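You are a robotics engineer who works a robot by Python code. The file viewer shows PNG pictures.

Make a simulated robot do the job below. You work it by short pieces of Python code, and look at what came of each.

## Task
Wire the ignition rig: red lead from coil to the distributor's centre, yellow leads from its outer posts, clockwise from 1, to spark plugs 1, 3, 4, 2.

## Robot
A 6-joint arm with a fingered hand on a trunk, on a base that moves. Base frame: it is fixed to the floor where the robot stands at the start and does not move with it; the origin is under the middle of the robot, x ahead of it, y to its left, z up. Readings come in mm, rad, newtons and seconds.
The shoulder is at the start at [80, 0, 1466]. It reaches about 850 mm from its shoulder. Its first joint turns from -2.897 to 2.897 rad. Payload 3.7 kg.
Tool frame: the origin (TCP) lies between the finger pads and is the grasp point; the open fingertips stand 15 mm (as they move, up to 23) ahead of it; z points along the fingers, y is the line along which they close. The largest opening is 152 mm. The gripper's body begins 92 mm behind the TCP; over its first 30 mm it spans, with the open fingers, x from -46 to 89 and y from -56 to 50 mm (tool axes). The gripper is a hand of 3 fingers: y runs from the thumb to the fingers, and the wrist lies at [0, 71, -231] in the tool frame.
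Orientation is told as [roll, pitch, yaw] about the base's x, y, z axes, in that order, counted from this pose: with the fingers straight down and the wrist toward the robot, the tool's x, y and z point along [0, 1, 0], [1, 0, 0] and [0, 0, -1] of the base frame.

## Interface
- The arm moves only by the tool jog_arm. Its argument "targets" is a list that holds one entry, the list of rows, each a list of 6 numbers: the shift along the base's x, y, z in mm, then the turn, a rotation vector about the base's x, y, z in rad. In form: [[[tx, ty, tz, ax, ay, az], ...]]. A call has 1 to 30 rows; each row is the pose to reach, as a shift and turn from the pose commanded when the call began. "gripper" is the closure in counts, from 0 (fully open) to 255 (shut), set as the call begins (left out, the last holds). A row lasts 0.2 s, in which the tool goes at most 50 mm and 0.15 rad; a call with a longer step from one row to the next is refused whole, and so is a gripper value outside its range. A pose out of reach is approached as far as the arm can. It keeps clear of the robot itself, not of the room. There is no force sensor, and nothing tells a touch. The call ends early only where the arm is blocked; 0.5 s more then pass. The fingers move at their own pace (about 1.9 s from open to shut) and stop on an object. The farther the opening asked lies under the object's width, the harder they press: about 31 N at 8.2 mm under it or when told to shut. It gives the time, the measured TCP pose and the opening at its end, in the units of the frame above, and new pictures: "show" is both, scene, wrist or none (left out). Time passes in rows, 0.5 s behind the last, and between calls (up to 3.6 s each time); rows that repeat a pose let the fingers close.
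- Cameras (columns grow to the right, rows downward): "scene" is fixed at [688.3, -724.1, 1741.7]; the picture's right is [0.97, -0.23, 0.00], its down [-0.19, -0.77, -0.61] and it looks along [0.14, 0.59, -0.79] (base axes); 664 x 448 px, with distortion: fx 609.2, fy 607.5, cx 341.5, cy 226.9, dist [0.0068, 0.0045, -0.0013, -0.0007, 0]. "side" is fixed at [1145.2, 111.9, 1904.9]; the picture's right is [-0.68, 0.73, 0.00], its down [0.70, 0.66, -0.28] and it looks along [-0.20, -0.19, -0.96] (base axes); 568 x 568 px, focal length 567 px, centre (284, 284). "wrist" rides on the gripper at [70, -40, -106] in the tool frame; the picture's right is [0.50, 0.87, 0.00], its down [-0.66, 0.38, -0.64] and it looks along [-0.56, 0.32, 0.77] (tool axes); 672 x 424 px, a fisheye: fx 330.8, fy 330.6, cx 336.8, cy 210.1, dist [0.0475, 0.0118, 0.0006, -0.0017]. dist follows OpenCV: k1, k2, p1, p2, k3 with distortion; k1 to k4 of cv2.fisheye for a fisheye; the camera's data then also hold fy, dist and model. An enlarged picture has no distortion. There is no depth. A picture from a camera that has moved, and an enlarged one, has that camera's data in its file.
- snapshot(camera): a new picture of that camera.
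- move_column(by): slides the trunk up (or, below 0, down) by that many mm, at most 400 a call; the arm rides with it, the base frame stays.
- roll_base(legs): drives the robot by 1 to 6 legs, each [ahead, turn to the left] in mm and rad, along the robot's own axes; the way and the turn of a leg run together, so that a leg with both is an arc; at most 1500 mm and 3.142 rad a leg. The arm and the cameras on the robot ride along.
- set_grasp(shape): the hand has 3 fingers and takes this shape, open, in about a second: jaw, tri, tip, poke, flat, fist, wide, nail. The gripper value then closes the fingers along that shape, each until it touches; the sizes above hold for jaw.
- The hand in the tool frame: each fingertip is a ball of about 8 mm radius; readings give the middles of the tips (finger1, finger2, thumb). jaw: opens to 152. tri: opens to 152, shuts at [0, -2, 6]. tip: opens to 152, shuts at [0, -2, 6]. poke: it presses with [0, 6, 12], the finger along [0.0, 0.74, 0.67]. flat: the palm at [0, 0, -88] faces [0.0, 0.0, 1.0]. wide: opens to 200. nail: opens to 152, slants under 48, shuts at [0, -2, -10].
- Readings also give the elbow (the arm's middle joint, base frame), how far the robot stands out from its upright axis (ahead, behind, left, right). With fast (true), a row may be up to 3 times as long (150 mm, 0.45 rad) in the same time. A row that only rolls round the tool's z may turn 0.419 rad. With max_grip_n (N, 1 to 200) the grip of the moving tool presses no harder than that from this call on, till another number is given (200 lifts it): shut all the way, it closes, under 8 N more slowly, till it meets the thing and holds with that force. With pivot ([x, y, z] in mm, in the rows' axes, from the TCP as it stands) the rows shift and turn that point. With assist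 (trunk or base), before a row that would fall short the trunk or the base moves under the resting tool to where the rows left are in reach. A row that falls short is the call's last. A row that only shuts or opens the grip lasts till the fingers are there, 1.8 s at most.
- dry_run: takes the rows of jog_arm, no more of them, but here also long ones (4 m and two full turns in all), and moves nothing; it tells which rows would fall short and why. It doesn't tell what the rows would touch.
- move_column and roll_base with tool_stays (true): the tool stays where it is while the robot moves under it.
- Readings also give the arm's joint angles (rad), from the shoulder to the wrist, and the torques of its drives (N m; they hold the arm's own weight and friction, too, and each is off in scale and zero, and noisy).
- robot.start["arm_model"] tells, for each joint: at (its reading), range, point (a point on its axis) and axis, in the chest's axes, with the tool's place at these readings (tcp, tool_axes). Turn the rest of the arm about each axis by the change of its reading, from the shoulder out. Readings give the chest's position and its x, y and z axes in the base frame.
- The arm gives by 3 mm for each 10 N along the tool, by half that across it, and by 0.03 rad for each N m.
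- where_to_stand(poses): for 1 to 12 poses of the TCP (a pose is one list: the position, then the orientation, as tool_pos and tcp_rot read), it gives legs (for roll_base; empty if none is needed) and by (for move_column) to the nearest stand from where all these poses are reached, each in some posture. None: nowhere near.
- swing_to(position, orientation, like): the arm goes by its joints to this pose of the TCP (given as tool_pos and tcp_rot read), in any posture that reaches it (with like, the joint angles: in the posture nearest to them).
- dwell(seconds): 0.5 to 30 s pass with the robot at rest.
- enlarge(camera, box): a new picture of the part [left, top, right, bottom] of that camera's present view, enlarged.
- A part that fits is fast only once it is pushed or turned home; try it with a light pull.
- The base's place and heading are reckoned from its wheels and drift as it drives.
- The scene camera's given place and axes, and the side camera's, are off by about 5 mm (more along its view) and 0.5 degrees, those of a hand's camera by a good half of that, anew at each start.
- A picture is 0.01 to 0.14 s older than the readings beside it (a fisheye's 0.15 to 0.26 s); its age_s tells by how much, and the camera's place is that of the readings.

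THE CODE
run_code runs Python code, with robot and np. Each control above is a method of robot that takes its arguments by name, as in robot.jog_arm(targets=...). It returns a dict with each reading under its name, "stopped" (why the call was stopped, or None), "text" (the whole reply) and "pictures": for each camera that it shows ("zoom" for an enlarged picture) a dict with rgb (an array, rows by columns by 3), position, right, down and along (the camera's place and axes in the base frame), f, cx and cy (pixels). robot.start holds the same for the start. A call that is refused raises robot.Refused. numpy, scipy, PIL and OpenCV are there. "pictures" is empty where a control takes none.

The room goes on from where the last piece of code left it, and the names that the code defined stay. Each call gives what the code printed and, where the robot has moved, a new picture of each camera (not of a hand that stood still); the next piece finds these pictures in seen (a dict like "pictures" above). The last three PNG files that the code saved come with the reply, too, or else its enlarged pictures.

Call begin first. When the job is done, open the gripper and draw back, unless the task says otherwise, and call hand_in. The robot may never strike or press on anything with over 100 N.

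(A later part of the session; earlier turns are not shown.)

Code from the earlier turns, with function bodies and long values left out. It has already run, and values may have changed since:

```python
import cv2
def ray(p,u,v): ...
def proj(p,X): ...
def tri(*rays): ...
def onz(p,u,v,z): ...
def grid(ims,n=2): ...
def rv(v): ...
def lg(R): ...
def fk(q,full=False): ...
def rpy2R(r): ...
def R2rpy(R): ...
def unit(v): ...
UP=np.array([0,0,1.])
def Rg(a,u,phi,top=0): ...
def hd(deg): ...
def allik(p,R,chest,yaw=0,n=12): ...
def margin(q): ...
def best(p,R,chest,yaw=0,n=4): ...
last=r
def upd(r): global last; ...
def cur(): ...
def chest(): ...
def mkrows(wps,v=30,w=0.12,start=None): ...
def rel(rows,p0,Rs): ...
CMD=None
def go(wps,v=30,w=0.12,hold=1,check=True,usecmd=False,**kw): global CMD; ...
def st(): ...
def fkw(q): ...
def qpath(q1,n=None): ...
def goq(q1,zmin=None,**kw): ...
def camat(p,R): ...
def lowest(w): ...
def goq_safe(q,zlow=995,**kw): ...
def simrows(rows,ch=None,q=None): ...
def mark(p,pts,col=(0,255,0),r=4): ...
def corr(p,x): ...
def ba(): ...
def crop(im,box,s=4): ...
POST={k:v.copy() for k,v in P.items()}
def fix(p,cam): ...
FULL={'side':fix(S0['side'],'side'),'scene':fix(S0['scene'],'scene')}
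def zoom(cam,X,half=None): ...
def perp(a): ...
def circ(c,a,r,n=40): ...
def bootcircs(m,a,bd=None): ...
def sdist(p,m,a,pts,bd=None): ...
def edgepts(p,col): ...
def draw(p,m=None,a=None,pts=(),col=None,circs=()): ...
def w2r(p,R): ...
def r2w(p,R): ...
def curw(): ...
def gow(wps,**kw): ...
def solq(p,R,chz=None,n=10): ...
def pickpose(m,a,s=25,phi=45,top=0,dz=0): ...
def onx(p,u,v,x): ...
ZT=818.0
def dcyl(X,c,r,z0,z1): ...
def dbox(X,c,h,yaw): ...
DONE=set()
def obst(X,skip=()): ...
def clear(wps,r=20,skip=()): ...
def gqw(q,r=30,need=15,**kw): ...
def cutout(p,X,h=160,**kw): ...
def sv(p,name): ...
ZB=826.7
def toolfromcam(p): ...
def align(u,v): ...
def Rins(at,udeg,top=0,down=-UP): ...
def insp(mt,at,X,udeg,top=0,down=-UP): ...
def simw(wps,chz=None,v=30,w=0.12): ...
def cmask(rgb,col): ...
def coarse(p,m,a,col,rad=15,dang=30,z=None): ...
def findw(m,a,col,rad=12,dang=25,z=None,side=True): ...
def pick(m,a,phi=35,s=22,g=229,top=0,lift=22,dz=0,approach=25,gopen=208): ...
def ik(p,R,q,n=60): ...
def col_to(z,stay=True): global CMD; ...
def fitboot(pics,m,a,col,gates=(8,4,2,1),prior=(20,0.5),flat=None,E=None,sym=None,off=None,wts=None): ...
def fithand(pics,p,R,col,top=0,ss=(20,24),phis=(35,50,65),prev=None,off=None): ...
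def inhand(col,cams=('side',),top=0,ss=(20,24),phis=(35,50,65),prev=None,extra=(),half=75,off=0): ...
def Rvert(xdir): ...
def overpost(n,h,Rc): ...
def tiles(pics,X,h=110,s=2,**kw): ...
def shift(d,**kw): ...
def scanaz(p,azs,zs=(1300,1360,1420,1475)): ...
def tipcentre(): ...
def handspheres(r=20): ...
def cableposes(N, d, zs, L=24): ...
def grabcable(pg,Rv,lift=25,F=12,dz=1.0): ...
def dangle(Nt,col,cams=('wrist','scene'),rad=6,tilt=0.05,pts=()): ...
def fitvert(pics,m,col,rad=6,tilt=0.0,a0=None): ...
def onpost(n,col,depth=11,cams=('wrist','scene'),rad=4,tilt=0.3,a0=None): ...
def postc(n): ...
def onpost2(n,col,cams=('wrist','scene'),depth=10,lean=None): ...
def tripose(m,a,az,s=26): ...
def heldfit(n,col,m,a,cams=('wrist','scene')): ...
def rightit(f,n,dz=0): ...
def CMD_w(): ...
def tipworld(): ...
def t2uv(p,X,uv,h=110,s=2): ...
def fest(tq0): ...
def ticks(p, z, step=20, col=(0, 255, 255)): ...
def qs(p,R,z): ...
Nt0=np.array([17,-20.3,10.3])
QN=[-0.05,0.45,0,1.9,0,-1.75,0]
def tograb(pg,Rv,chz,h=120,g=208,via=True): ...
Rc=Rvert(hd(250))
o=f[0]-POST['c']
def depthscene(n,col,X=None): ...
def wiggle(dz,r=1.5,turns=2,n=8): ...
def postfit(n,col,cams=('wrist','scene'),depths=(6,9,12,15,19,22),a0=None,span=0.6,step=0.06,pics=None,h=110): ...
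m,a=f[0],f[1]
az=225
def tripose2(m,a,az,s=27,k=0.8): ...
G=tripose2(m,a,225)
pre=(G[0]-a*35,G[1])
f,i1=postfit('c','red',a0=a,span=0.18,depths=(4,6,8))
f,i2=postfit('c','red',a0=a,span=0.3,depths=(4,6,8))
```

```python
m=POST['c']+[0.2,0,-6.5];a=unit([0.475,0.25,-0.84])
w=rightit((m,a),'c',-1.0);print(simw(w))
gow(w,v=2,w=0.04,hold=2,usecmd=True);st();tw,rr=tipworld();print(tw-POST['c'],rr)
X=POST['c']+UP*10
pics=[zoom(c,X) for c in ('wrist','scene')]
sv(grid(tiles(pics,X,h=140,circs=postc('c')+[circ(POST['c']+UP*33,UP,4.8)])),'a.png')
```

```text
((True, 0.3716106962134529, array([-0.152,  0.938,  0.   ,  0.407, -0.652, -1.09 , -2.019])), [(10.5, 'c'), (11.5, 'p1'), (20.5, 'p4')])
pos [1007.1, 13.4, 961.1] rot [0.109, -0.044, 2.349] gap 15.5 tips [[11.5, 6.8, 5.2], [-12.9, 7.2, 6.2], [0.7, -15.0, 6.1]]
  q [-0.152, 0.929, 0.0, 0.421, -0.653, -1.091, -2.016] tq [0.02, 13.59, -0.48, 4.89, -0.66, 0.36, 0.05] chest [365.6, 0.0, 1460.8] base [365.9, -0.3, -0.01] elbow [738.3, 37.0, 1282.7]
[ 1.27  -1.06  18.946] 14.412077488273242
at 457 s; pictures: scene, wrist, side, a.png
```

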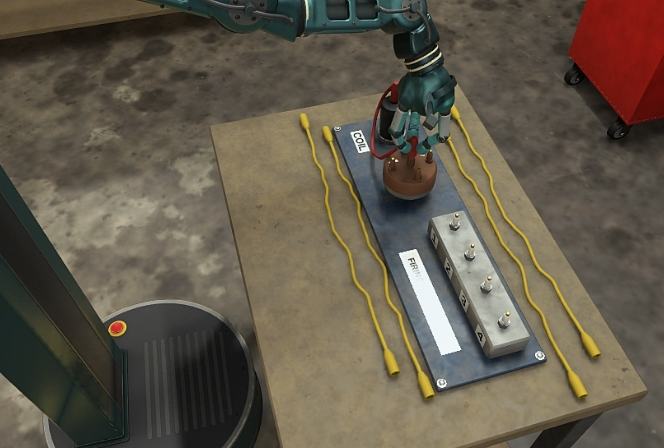

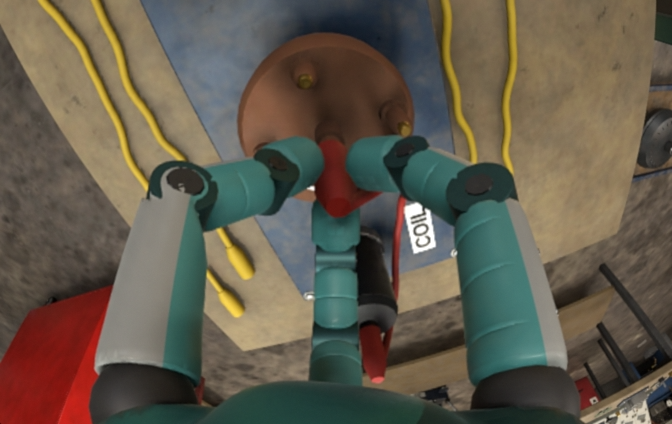

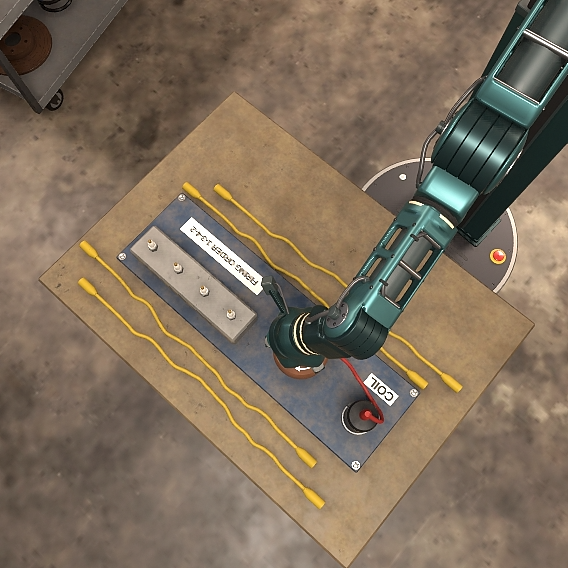

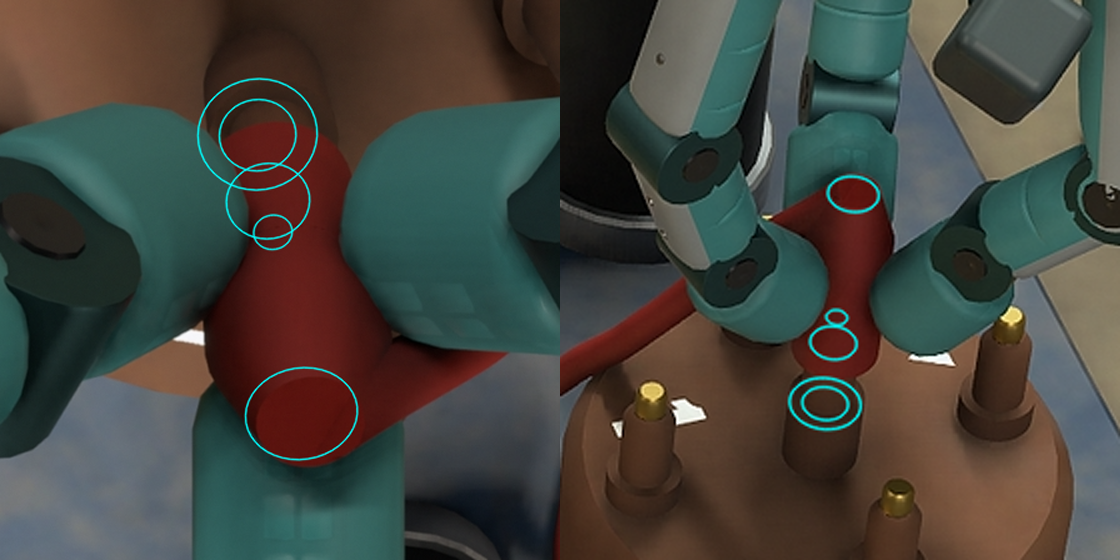

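```python
c_keep=CMD
col_to(1425);st()
def pushhome(n,total=24,step=3,Fmax=17,cam='scene'):
    tq=np.array(last['joint torques']);z0=last['tool_pos'][2];ims=[];X=POST[n]-UP*3
    for k in range(int(total/step)):
        shift([0,0,-step],v=1,hold=1)
        c,rr=tipcentre();F=fest(tq)
        print(f"cmd {CMD[0][2]-z0:.1f} act {last['tool_pos'][2]-z0:.1f} F {F:.1f} off {np.linalg.norm(c):.1f} r {rr:.1f}")
        ims+=tiles([zoom(cam,X)],X,h=80,pts=[POST[n]-UP*23])
        if np.linalg.norm(c)>4.8 or F>Fmax or rr<11: print('stop');break
    return ims,tq
CMD=None;go([c_keep],hold=1)
ims,tq=pushhome('c')
sv(grid(ims,4),'a.png')
```

```text
pos [1007.2, 14.3, 961.8] rot [0.109, -0.044, 2.349] gap 15.5 tips [[11.5, 6.8, 5.2], [-12.9, 7.2, 6.2], [0.7, -15.0, 6.1]]
  q [-0.152, 0.855, 0.0, 0.712, -0.599, -1.269, -2.154] tq [0.14, 14.1, -0.6, 4.83, -0.62, 0.41, 0.02] chest [366.8, -0.1, 1425.9] base [365.9, -0.3, -0.01] elbow [725.5, 37.5, 1228.3]
cmd -1.3 act -1.0 F 0.5 off 1.0 r 14.3
cmd -4.3 act -3.5 F 2.5 off 0.5 r 13.9
cmd -7.3 act -6.2 F 3.0 off 0.5 r 13.9
cmd -10.3 act -7.9 F 3.2 off 0.5 r 13.9
cmd -13.3 act -9.5 F 5.7 off 0.5 r 13.9
cmd -16.3 act -11.3 F 7.7 off 0.2 r 14.2
cmd -19.3 act -11.4 F 9.5 off 0.5 r 13.9
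cmd -22.3 act -12.4 F 10.9 off 0.4 r 13.8
at 466 s; pictures: scene, wrist, side, a.png
```

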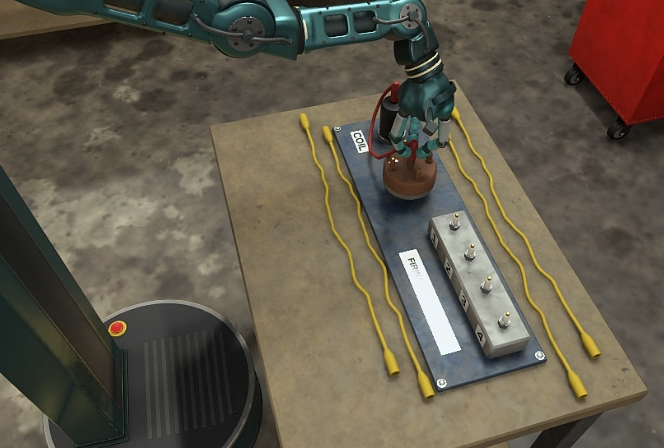

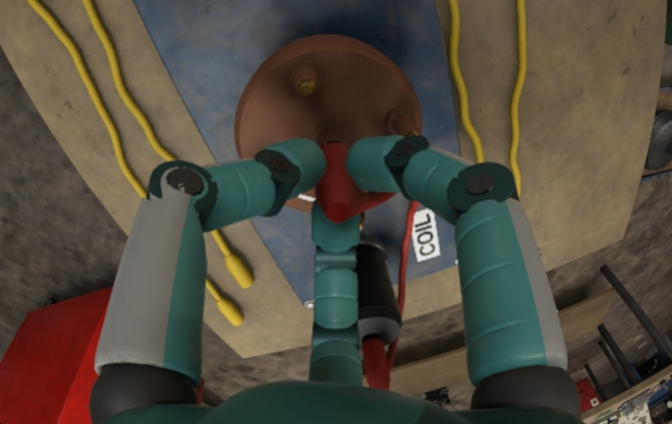

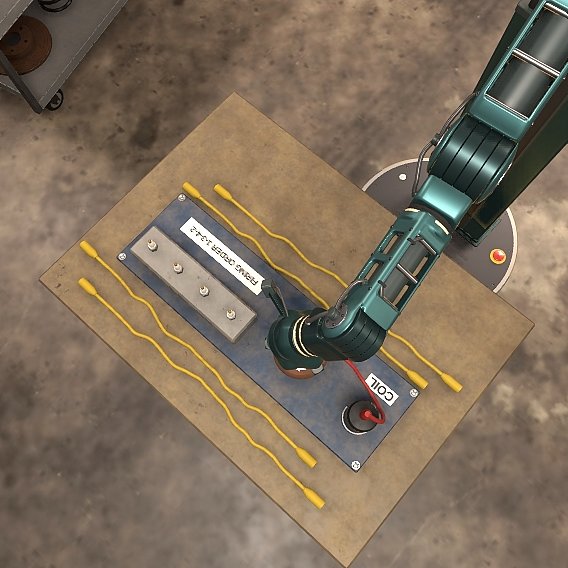

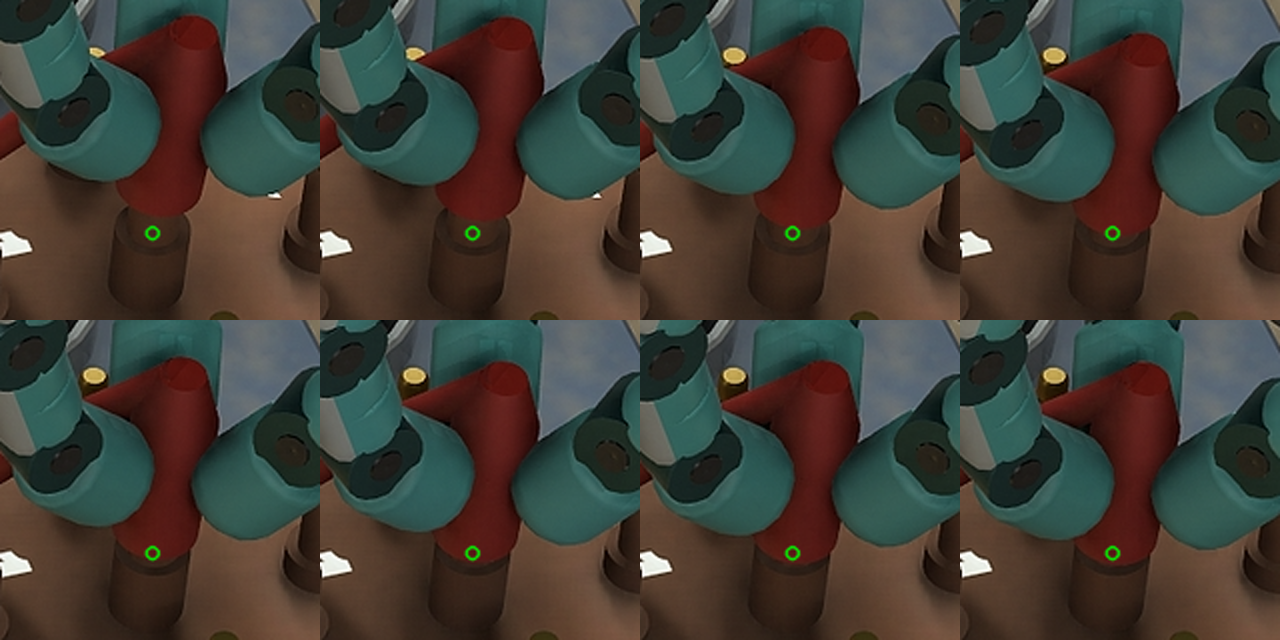

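```python
def pushmore(n,tq,total=9,step=3,Fmax=20,cam='scene'):
    z0=last['tool_pos'][2];ims=[];X=POST[n]-UP*3
    for k in range(int(total/step)):
        shift([0,0,-step],v=1,hold=1)
        c,rr=tipcentre();F=fest(tq)
        print(f"cmd {CMD[0][2]-z0:.1f} act {last['tool_pos'][2]-z0:.1f} F {F:.1f} off {np.linalg.norm(c):.1f} r {rr:.1f}")
        ims+=tiles([zoom(cam,X)],X,h=80,pts=[POST[n]-UP*23])
        if np.linalg.norm(c)>4.8 or F>Fmax or rr<11: print('stop');break
    return ims
ims=pushmore('c',tq,total=12)
sv(grid(ims,4),'a.png')
```

```text
cmd -12.9 act -7.4 F 8.6 off 1.1 r 14.0
cmd -15.9 act -8.0 F 9.5 off 1.5 r 13.8
cmd -18.9 act -11.3 F 10.7 off 2.2 r 14.3
Traceback (most recent call last):
  File "code77", line 11, in <module>
    ims=pushmore('c',tq,total=12)
  File "code77", line 5, in pushmore
    shift([0,0,-step],v=1,hold=1)
    ~~~~~^^^^^^^^^^^^^^^^^^^^^^^^
  File "code42", line 5, in shift
    return go((p+TR.T@np.array(d,float),R),usecmd=True,**kw)
  File "code8", line 38, in go
    if not ok: raise Exception(f'row {m} of {len(rows)} not reachable, q={q}')
               ^^^^^^^^^^^^^^^^^^^^^^^^^^^^^^^^^^^^^^^^^^^^^^^^^^^^^^^^^^^^^^^
Exception: row 1 of 3 not reachable, q=[-0.151  0.999  0.     0.263 -0.677 -1.026 -1.965]
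at 469 s; pictures: scene, wrist, side, 554_zoom.png, 556_zoom.png, 558_zoom.png
```

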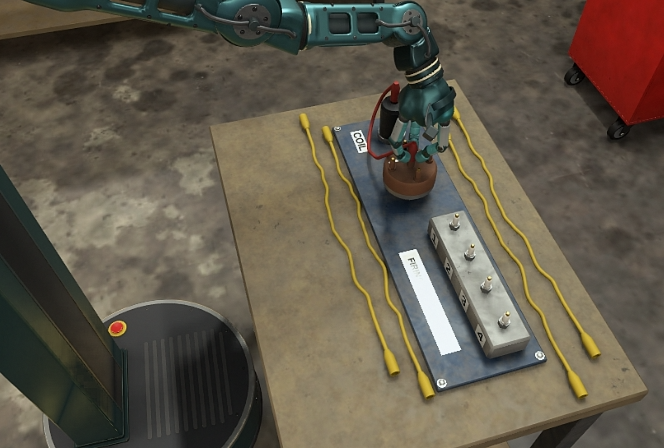

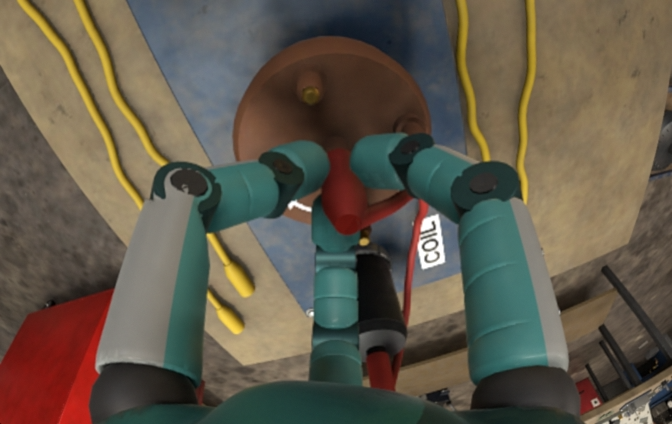

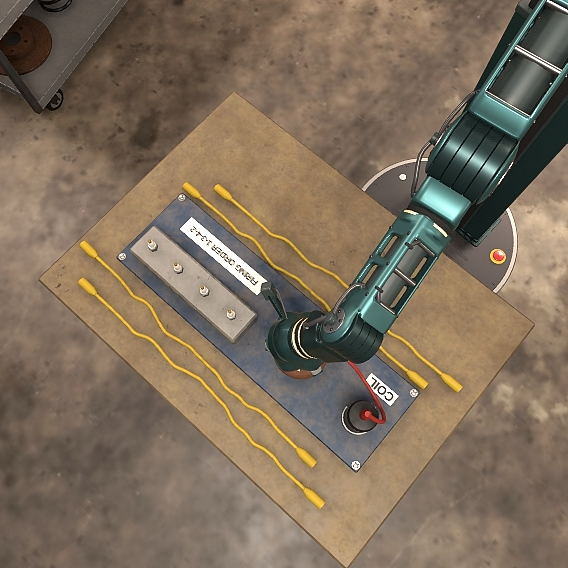

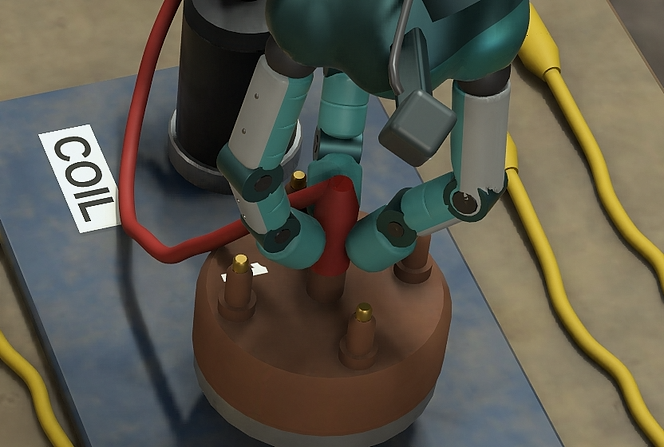

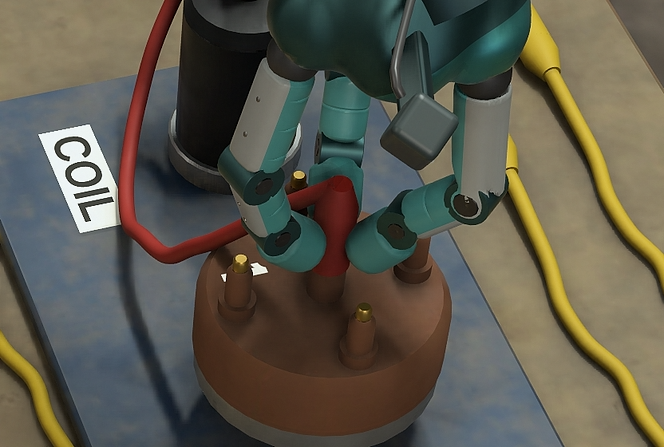

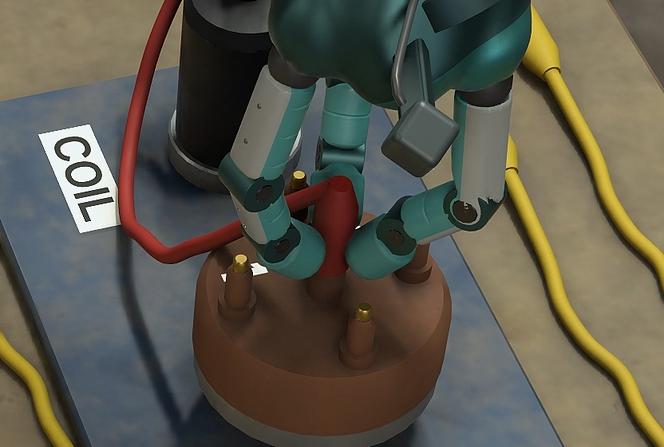

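```python
def pulltest(tq,n,rise=45,pull=5,gopen=198):
    z=last['tool_pos'][2];shift([0,0,z+1-CMD[0][2]],v=2,hold=1);F0=fest(tq);z1=last['tool_pos'][2]
    shift([0,0,pull],v=1,hold=1);print('neutral F',round(F0,1),'pull F',round(fest(tq),1),'rose',round(last['tool_pos'][2]-z1,1))
    shift([0,0,-pull+1],v=1.5,hold=0)
    shift([0,0,0],gripper=gopen,hold=4)
    shift([0,0,rise],v=6)
pulltest(tq,'c');st()
d,dx,im1=depthscene('c','red');print(d,dx)
d,dx,im2=depthscene('coil','red');print(d,dx)
pc=zoom('scene',POST['c'],25)
sv(grid([im1,im2,pc['rgb']],3),'a.png')
```

```text
neutral F 2.5 pull F -0.6 rose -0.5
pos [1009.9, 11.6, 984.3] rot [0.113, -0.052, 2.345] gap 36.1 tips [[22.3, 12.9, 5.7], [-21.8, 14.0, 6.7], [0.2, -24.9, 5.8]]
  q [-0.147, 0.855, 0.0, 0.805, -0.579, -1.349, -2.215] tq [-0.23, 14.04, -0.34, 4.96, -0.65, 0.44, 0.01] chest [366.0, 0.3, 1426.0] base [365.9, -0.3, -0.01] elbow [726.4, 36.9, 1230.2]
22.0 0
21.5 0
at 477 s; pictures: scene, wrist, side, a.png
```

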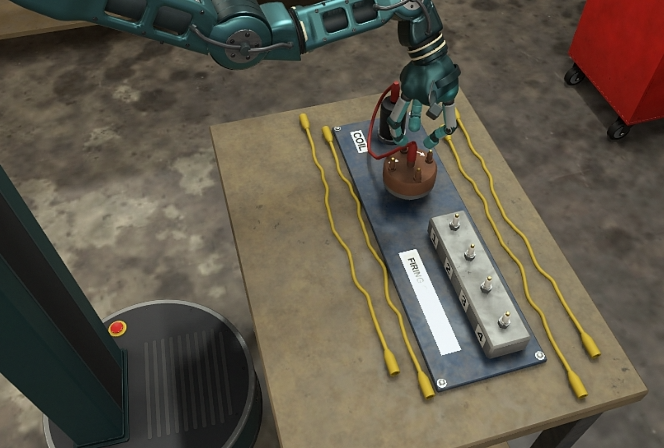

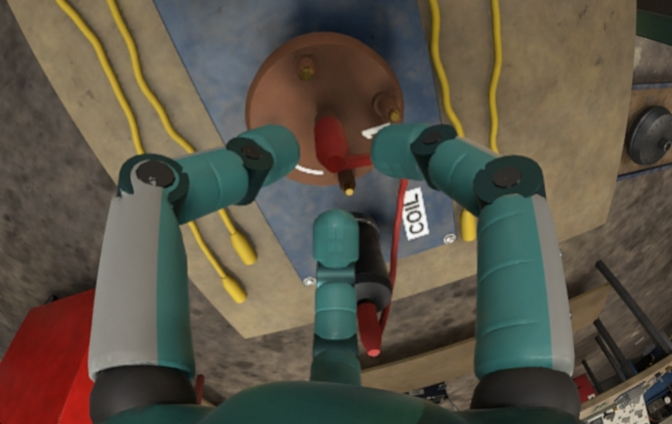

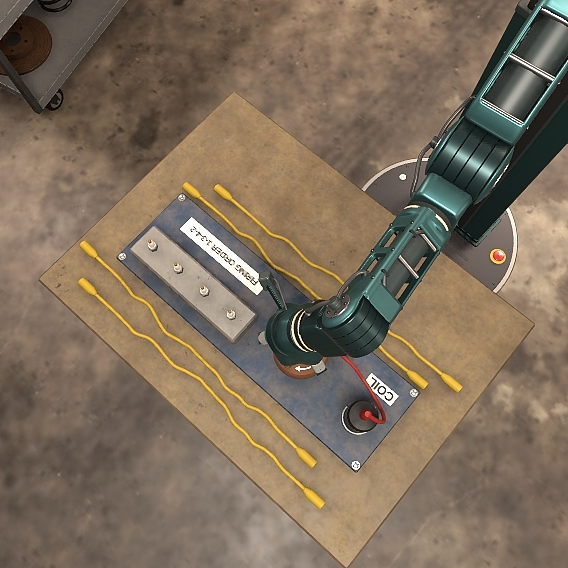

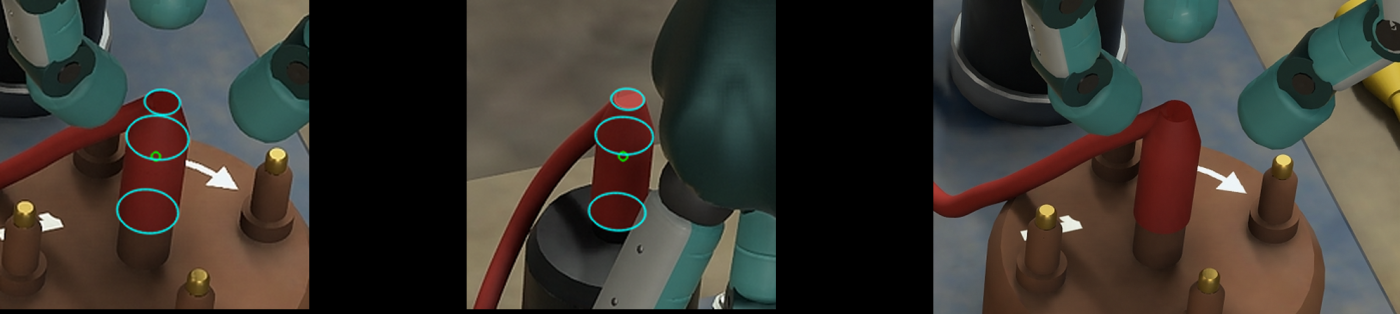

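```python
DONE.add('c')
for n,uv in [('cart wheel',(55,106)),('corner',(0,568)),('corner',(0,0)),('corner',(568,568)),('left mid',(0,284)),('top',(284,0))]: print(n,onz(FULL['side'],*uv,0))
for z in (600,750,850): print('cart top corner',z,onz(FULL['side'],42,110,z),onz(FULL['side'],130,0,z))
for n,uv in [('cab wheel',(572,84)),('cab wheel',(618,138)),('bench leg',(378,13)),('corner',(664,448)),('r',(664,200))]: print(n,onz(FULL['scene'],*uv,0))
gqw(QN)
ims=[]
def look(q):
    gqw(q);upd(robot.dwell(seconds=0.5));return fix(robot.snapshot(camera='wrist')['pictures']['wrist'],'wrist')
LK=[look([1.1,0.8,0,1.3,0,-1.5,1.0]),look([0.3,0.8,0,1.3,0,-1.5,1.0]),look([-0.5,0.8,0,1.3,0,-1.5,1.0]),look([-1.2,0.8,0,1.3,0,-1.5,1.0])]
def floorgrid(p,step=250):
    im=np.ascontiguousarray(p['rgb']).copy()
    for x in range(-500,3001,step):
        for y in range(-2000,2001,step):
            X=np.array([x,y,0.])
            if unit(X-p['position'])@p['along']<0.45: continue
            u=proj(p,X).astype(int);cv2.circle(im,(int(u[0]),int(u[1])),2,(0,255,0),-1)
            if x%500==0 and y%500==0: cv2.putText(im,f'{x/1000:g},{y/1000:g}',(int(u[0])+2,int(u[1])-2),0,0.35,(255,255,0),1,cv2.LINE_AA)
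    return im
sv(grid([floorgrid(p) for p in LK]),'a.png')
```

```text
cart wheel [  840.571 -1403.13      0.   ]
corner [2010.265 -283.235    0.   ]
corner [  671.669 -1949.23      0.   ]
corner [817.124 979.622   0.   ]
left mid [1437.506 -996.082    0.   ]
top [ -123.489 -1099.385     0.   ]
cart top corner 600 [ 968.645 -942.475  600.   ] [  571.692 -1033.972   600.   ]
cart top corner 750 [ 989.234 -821.553  750.   ] [ 637.825 -902.552  750.   ]
cart top corner 850 [1002.96  -740.938  850.   ] [ 681.913 -814.939  850.   ]
cab wheel [2188.542 1101.923    0.   ]
cab wheel [2213.739  747.631   -0.   ]
bench leg [1507.279 1823.111    0.   ]
corner [1707.201 -409.827    0.   ]
r [2213.229  408.29     0.   ]
Traceback (most recent call last):
  File "code79", line 6, in <module>
    gqw(QN)
    ~~~^^^^
  File "code19", line 39, in gqw
    if c[0][0]<need: raise Exception(f'clearance {c}')
                     ^^^^^^^^^^^^^^^^^^^^^^^^^^^^^^^^^
Exception: clearance [(6.1, 'c'), (41.5, 'p2'), (41.8, 'p3')]
at 477 s; pictures: none, as the robot has not moved
```

```python
def up(z=1050):
    p,R=curw()
    if p[2]<z-2: gow([(np.r_[p[:2],z],R)],v=15,hold=0)
up()
def look(q):
    gqw(q,gripper=60);upd(robot.dwell(seconds=0.5));return fix(robot.snapshot(camera='wrist')['pictures']['wrist'],'wrist')
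def floorgrid(p,step=250):
    im=np.ascontiguousarray(p['rgb']).copy()
    for x in range(-500,3001,step):
        for y in range(-2000,2001,step):
            X=np.array([x,y,0.])
            if unit(X-p['position'])@p['along']<0.45: continue
            u=proj(p,X).astype(int);cv2.circle(im,(int(u[0]),int(u[1])),2,(0,255,0),-1)
            if x%500==0 and y%500==0: cv2.putText(im,f'{x/1000:g},{y/1000:g}',(int(u[0])+2,int(u[1])-2),0,0.35,(255,255,0),1,cv2.LINE_AA)
    return im
gqw([-0.1,1.1,0,1.2,0,-1.5,-2.1])
LK=[look([q1,1.2,0,1.0,0,-1.5,-2.1]) for q1 in (0.9,0.1,-0.7,-1.3)]
sv(grid([floorgrid(p) for p in LK]),'a.png');st()
```

```text
pos [555.6, 664.8, 1262.5] rot [-0.602, -0.244, -2.599] gap 111.3 tips [[56.5, 32.6, 6.0], [-58.0, 33.0, 6.1], [0.3, -66.7, 5.9]]
  q [-1.299, 1.213, 0.0, 0.983, 0.002, -1.501, -2.107] tq [0.15, 14.97, -0.63, 4.8, -0.1, 1.04, 0.18] chest [366.7, 0.6, 1425.8] base [365.9, -0.3, -0.01] elbow [539.6, 319.5, 1338.9]
at 499 s; pictures: scene, wrist, side, a.png
```

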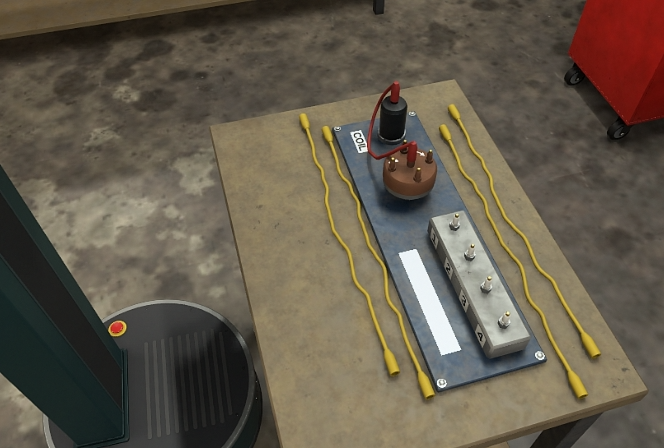

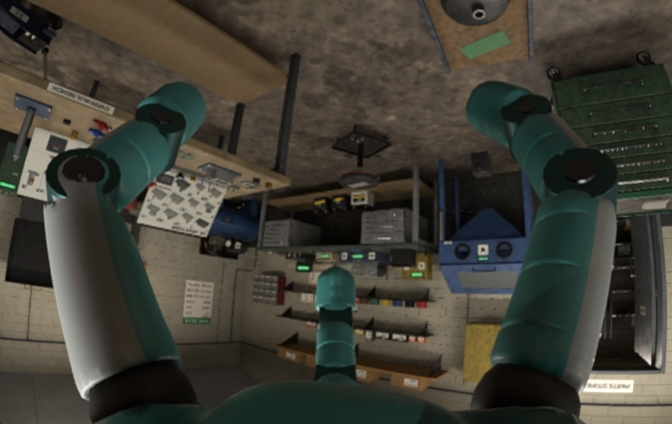

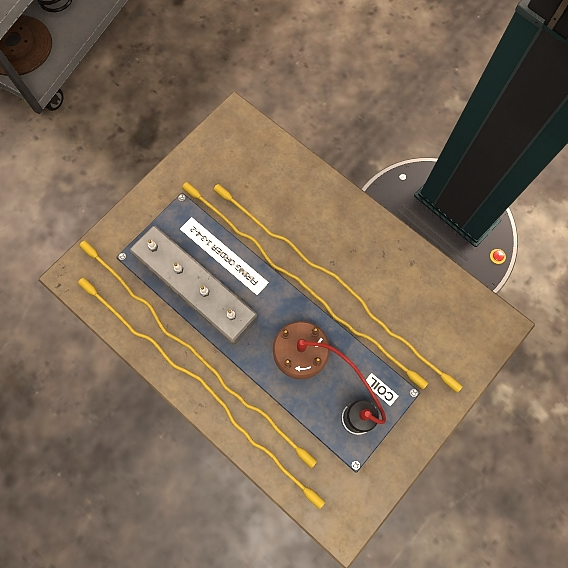

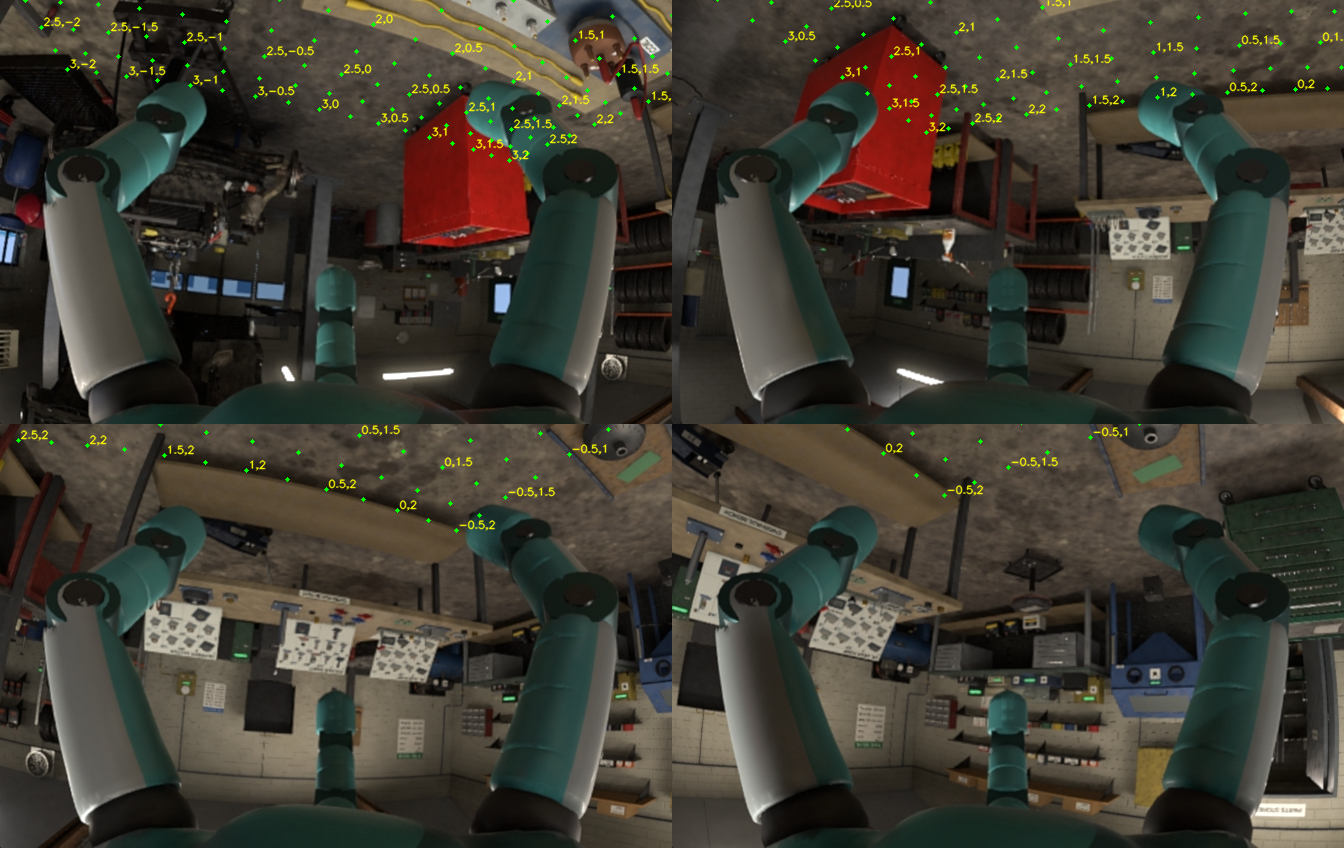

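```python
ps=zoom('side',[845,220,825])
s,m,a=coarse(ps,[843.6,276,ZB],[-0.04,1,0],'yel',rad=6,dang=10)
f=fitboot([ps],m,a,'yel',flat=ZB,gates=(2,1));print(f)
N0=f[0]-f[1]*42.5
def tracecable(p,N,d,col,z=ZT+4.5,Ls=(15,27,40,55),span=12):
    M=cmask(p['rgb'],col);h,w=M.shape;d=unit([d[0],d[1],0]);pts=[np.array([N[0],N[1],z])];L0=0
    for L in Ls:
        c=pts[-1]+d*(L-L0);n=np.cross(UP,d);t=np.arange(-span,span,0.25)
        u=proj(p,c+np.outer(t,n)).astype(int);v=M[np.clip(u[:,1],0,h-1),np.clip(u[:,0],0,w-1)].astype(float)
        k=np.convolve(v,np.ones(27),'same')-0.3*np.abs(t);i=k.argmax();sel=(np.abs(t-t[i])<4.5)&(v>0)
        c=c+n*(t[sel].mean() if sel.any() else 0);d=unit(c-pts[-1]);pts.append(c);L0=L
    return np.array(pts)
cp=tracecable(ps,N0,-f[1],'yel');print(cp)
CPs=cableposes(cp[0],cp[3]-cp[0],ZT,27)
for ex,(p,R) in CPs.items():
    print(ex,round(np.degrees(np.arctan2(R[1,0],R[0,0]))%360),[qs(p,R,z) for z in (1400,1440,1475)],[qs(p+UP*100,R,z) for z in (1440,1475)])
for az in (320,335,350):
    Nt=Nt0;A=overpost('p1',15,Rvert(hd(az)));B=overpost('p1',-14,Rvert(hd(az)))
    print(az,[(qs(*A,z),qs(*B,z)) for z in (1400,1470)])
```

```text
(array([849.468, 276.727, 826.76 ]), array([-0.018,  1.   , -0.   ]), ([144], 232, array([], dtype=float64)))
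[[850.217 234.233 822.5  ]
 [849.732 219.223 822.5  ]
 [850.468 207.192 822.5  ]
 [851.263 194.217 822.5  ]
 [851.555 179.207 822.5  ]]
0 91 [[], [], []] [[], [(0.16, 0.37)]]
-60 31 [[], [(0.56, 1.18)], []] [[(0.18, 1.49)], [(0.29, 1.4)]]
60 151 [[], [], []] [[], [(0.07, -0.54)]]
120 211 [[(0.45, -1.46)], [(0.61, -1.32)], []] [[(0.26, -1.62)], [(0.37, -1.53)]]
180 271 [[(0.48, -2.52)], [(0.56, -2.44)], [(0.66, -2.34)]] [[(0.4, -2.61)], [(0.44, -2.56)]]
240 331 [[(0.67, 2.33)], [(0.76, 2.24)], [(0.87, 2.12)]] [[(0.56, 2.44)], [(0.62, 2.38)]]
320 [([(0.37, 2.34)], [(0.45, 2.29)]), ([(0.56, 2.22)], [(0.65, 2.16)])]
335 [([(0.26, 2.1)], [(0.33, 2.04)]), ([(0.44, 1.96)], [(0.53, 1.89)])]
350 [([(0.15, 1.86)], [(0.21, 1.8)]), ([(0.32, 1.7)], [(0.41, 1.63)])]
at 499 s; pictures: 584_zoom.png
```

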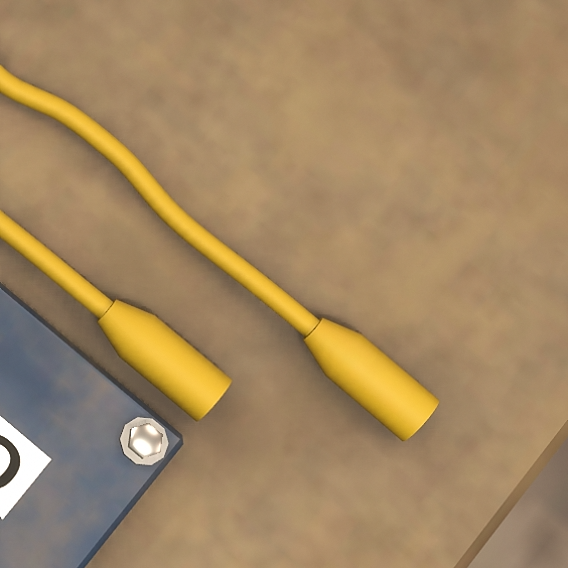

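```python
pg,Rv=CPs[-60]
gqw([-0.5,0.8,0,1.5,0,-1.6,-1.0],gripper=217)
col_to(1440,stay=False)
tograb(pg,Rv,1440,g=217,h=100)
pw=zoom('wrist',pg-UP*10)
cw=tracecable(pw,cp[0],cp[3]-cp[0],'yel',Ls=(10,27,40));print(cw)
sv(draw(pw,pts=list(cp)),'a.png')
```

```text
pos [847.5, 208.7, 875.1] rot [0.003, 0.004, -1.022] gap 21.7 tips [[16.5, 9.9, 6.7], [-17.2, 9.9, 6.5], [0.5, -19.9, 5.9]]
  q [-0.337, 0.546, 0.0, 0.927, 0.686, -1.637, 1.337] tq [-0.01, 10.45, -0.52, 4.61, 0.31, 0.06, 0.08] chest [366.7, -0.1, 1439.3] base [365.9, -0.3, -0.01] elbow [643.6, 64.7, 1166.9]
[[850.217 234.233 822.5  ]
 [850.103 224.227 822.5  ]
 [850.91  207.217 822.5  ]
 [851.152 194.214 822.5  ]]
at 521 s; pictures: scene, wrist, side, a.png
```

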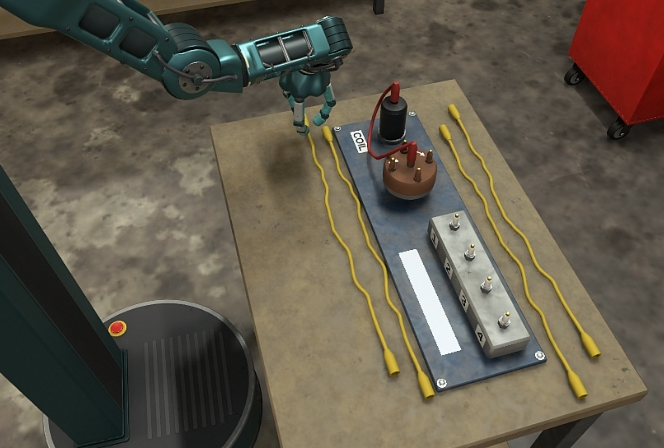

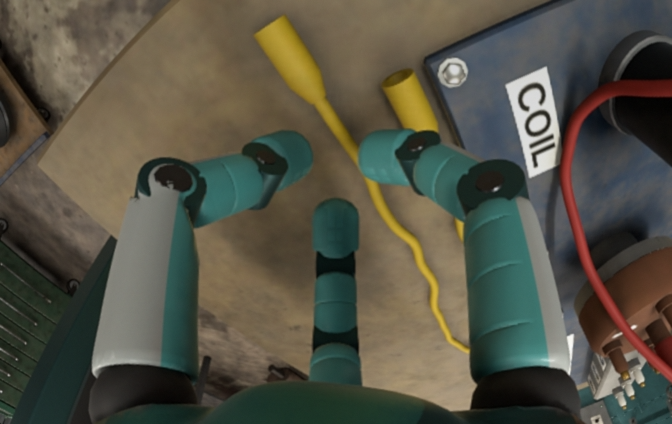

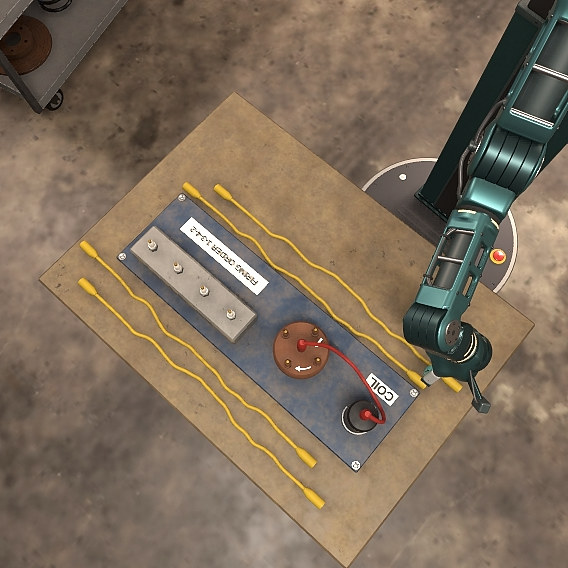

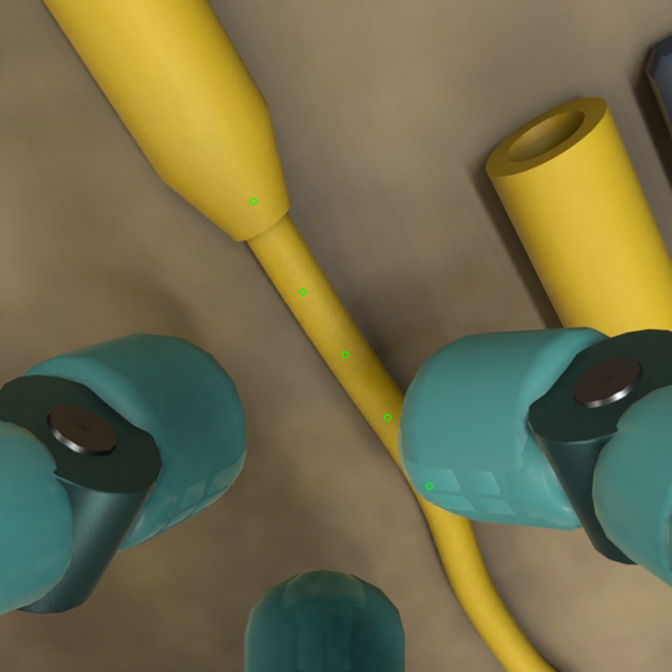

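```python
pg=pg+[0.5,0,0]
grabcable(pg,Rv,dz=1.5)
im0=zoom('wrist',pg+UP*10)['rgb']
assert last['finger_gap']>0.5
Nt=np.array([17,-20,8.]);Rc=Rvert(hd(335));A=overpost('p1',22,Rc)
w=[(np.array([815,170,900.]),Rvert(hd(20))),(np.array([820,80,960.]),Rvert(hd(355))),(np.array([885,10,1000.]),Rvert(hd(340))),A]
print(simw(w))
gow(w,v=10,w=0.06,hold=2);upd(robot.dwell(seconds=4));st()
Nt,N,f,i1=dangle(Nt,'yel',rad=6,pts=[POST['p1']],tilt=0.03);o=f[0]-POST['p1'];print(o)
sv(grid(i1+[cv2.resize(im0,(440,440))],3),'a.png')
```

```text
pos [849.5, 208.4, 835.6] rot [0.005, 0.003, -1.024] gap 21.5 tips [[14.8, 9.1, 5.9], [-17.2, 9.9, 6.5], [0.5, -19.9, 5.9]]
  q [-0.335, 0.627, 0.0, 0.618, 0.688, -1.459, 1.189] tq [-0.15, 10.62, -0.61, 3.94, 0.11, 0.51, -0.1] chest [364.1, 1.5, 1439.9] base [365.9, -0.3, -0.01] elbow [662.9, 71.2, 1183.8]
pos [852.6, 207.9, 837.5] rot [0.009, 0.0, -1.026] gap 0.0 tips [[11.4, 6.9, 6.9], [-8.3, 5.3, 7.0], [-0.4, -8.9, 6.2]]
  q [-0.333, 0.628, 0.0, 0.618, 0.686, -1.459, 1.189] tq [-0.74, 8.86, -0.39, 3.08, 0.33, -0.1, 0.1] chest [364.5, 1.3, 1439.8] base [365.9, -0.3, -0.01] elbow [662.7, 69.2, 1184.1]
pos [849.6, 209.3, 857.4] rot [-0.002, 0.005, -1.023] gap 0.0 tips [[11.1, 6.9, 7.2], [-8.4, 3.9, 6.0], [-0.4, -8.9, 6.2]]
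  q [-0.335, 0.569, 0.0, 0.819, 0.682, -1.574, 1.281] tq [0.11, 11.03, -0.59, 4.0, 0.34, 0.15, 0.02] chest [365.9, -0.2, 1438.5] base [365.9, -0.3, -0.01] elbow [646.0, 64.6, 1169.5]
Traceback (most recent call last):
  File "code83", line 5, in <module>
    assert last['finger_gap']>0.5
           ^^^^^^^^^^^^^^^^^^^^^^
AssertionError
at 527 s; pictures: scene, wrist, side, 599_zoom.png
```

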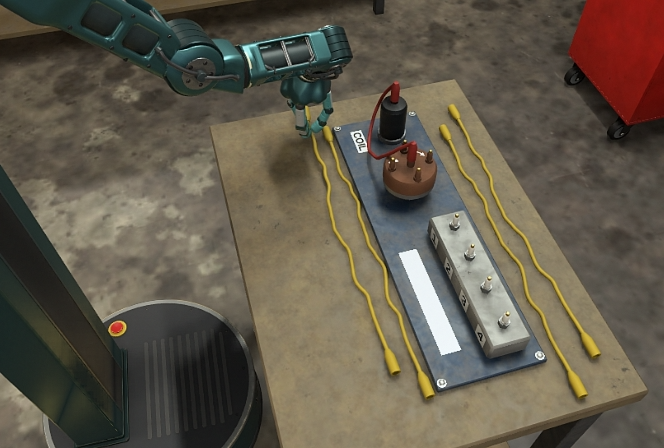

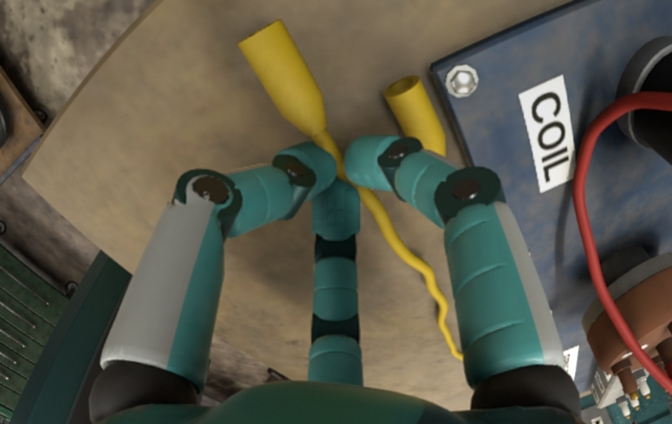

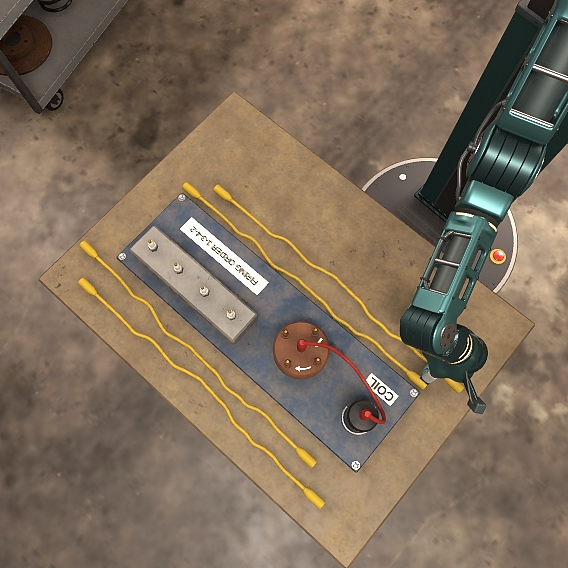

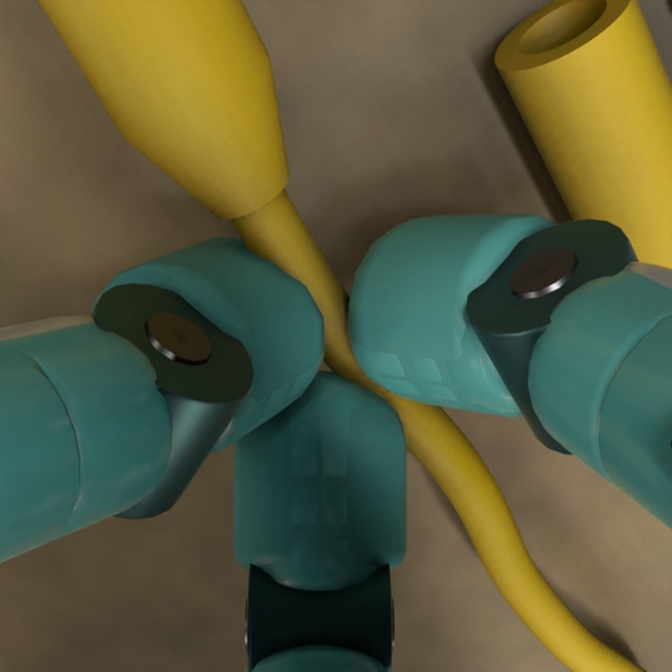

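```python
Nt=np.array([16,-17,8.]);Rc=Rvert(hd(335));A=overpost('p1',22,Rc)
w=[(np.array([815,170,900.]),Rvert(hd(20))),(np.array([820,80,960.]),Rvert(hd(355))),(np.array([885,10,1000.]),Rvert(hd(340))),A]
print(simw(w))
gow(w,v=10,w=0.06,hold=2);upd(robot.dwell(seconds=4));st()
Nt,N,f,i1=dangle(Nt,'yel',rad=6,pts=[POST['p1']],tilt=0.03);o=f[0]-POST['p1'];print(o)
sv(grid(i1),'a.png')
```

```text
((True, 0.1850502247972181, array([ 0.111,  0.586,  0.   ,  1.341,  0.661, -1.652,  2.034])), [(35.8, 'c'), (38.5, 'table'), (47.9, 'plate')])
pos [948.0, 2.8, 1002.4] rot [0.004, -0.003, -2.005] gap 0.0 tips [[12.0, 6.3, 8.3], [-7.7, 3.7, 6.0], [0.3, -7.4, 6.8]]
  q [0.112, 0.588, 0.0, 1.34, 0.656, -1.653, 2.028] tq [0.03, 11.33, -0.67, 4.85, 0.22, 0.59, 0.06] chest [365.8, -0.3, 1438.5] base [365.9, -0.3, -0.01] elbow [664.4, -28.7, 1173.4]
mouth [980.088  24.385 959.597] axis [ 0.089  0.264 -0.96 ] inl [50, 5] Nt [ 20.358 -20.41    2.306]
[10.809 11.293 30.838]
at 540 s; pictures: scene, wrist, side, a.png
```

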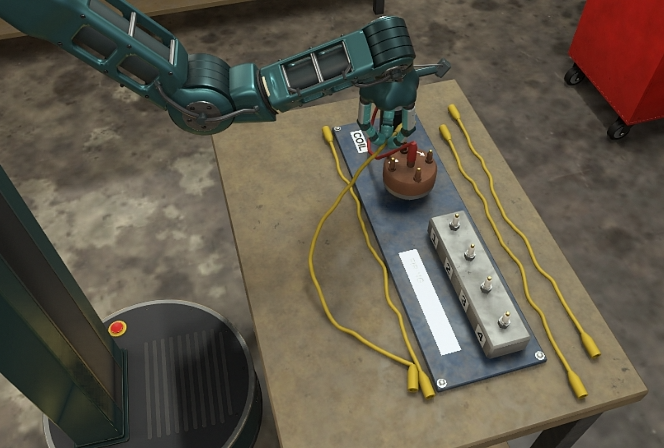

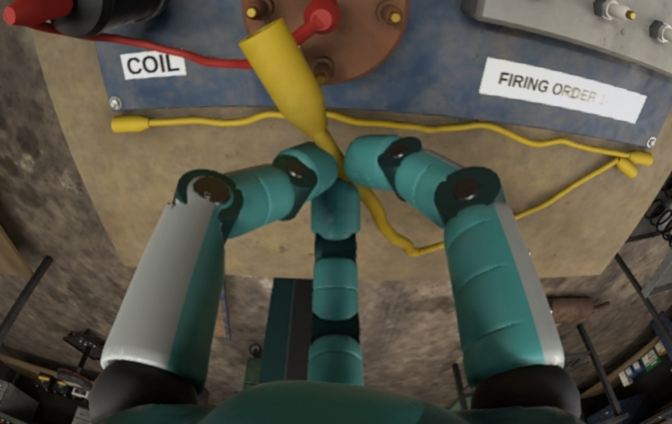

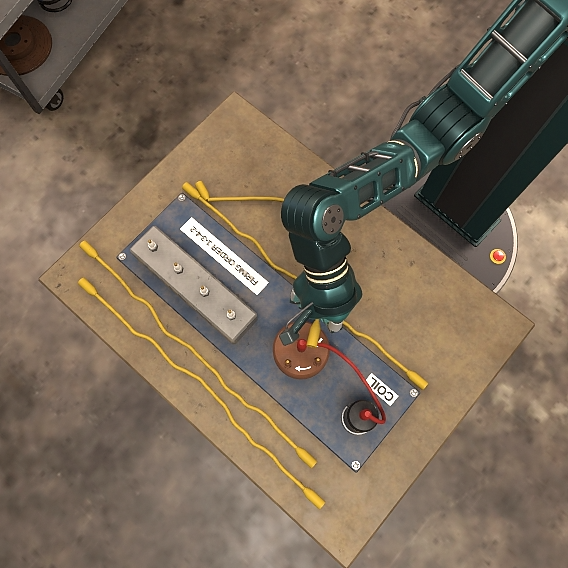

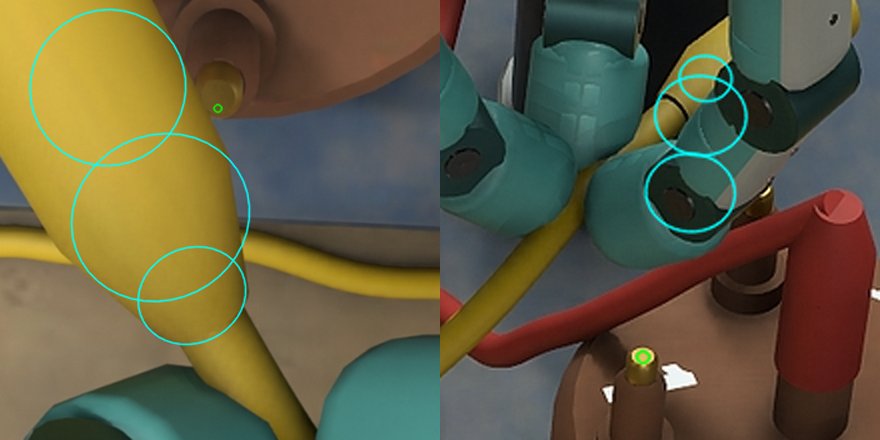

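```python
p,R=curw();X=p+R@np.array([14,-18,8.])
pw=zoom('wrist',X,45);ps=zoom('side',X,30);pc=zoom('scene',X,30);pb=zoom('side',[885,-340,826])
sv(grid([pw['rgb'],ps['rgb'],pc['rgb'],pb['rgb']]),'a.png')
```

```text
at 540 s; pictures: a.png
```

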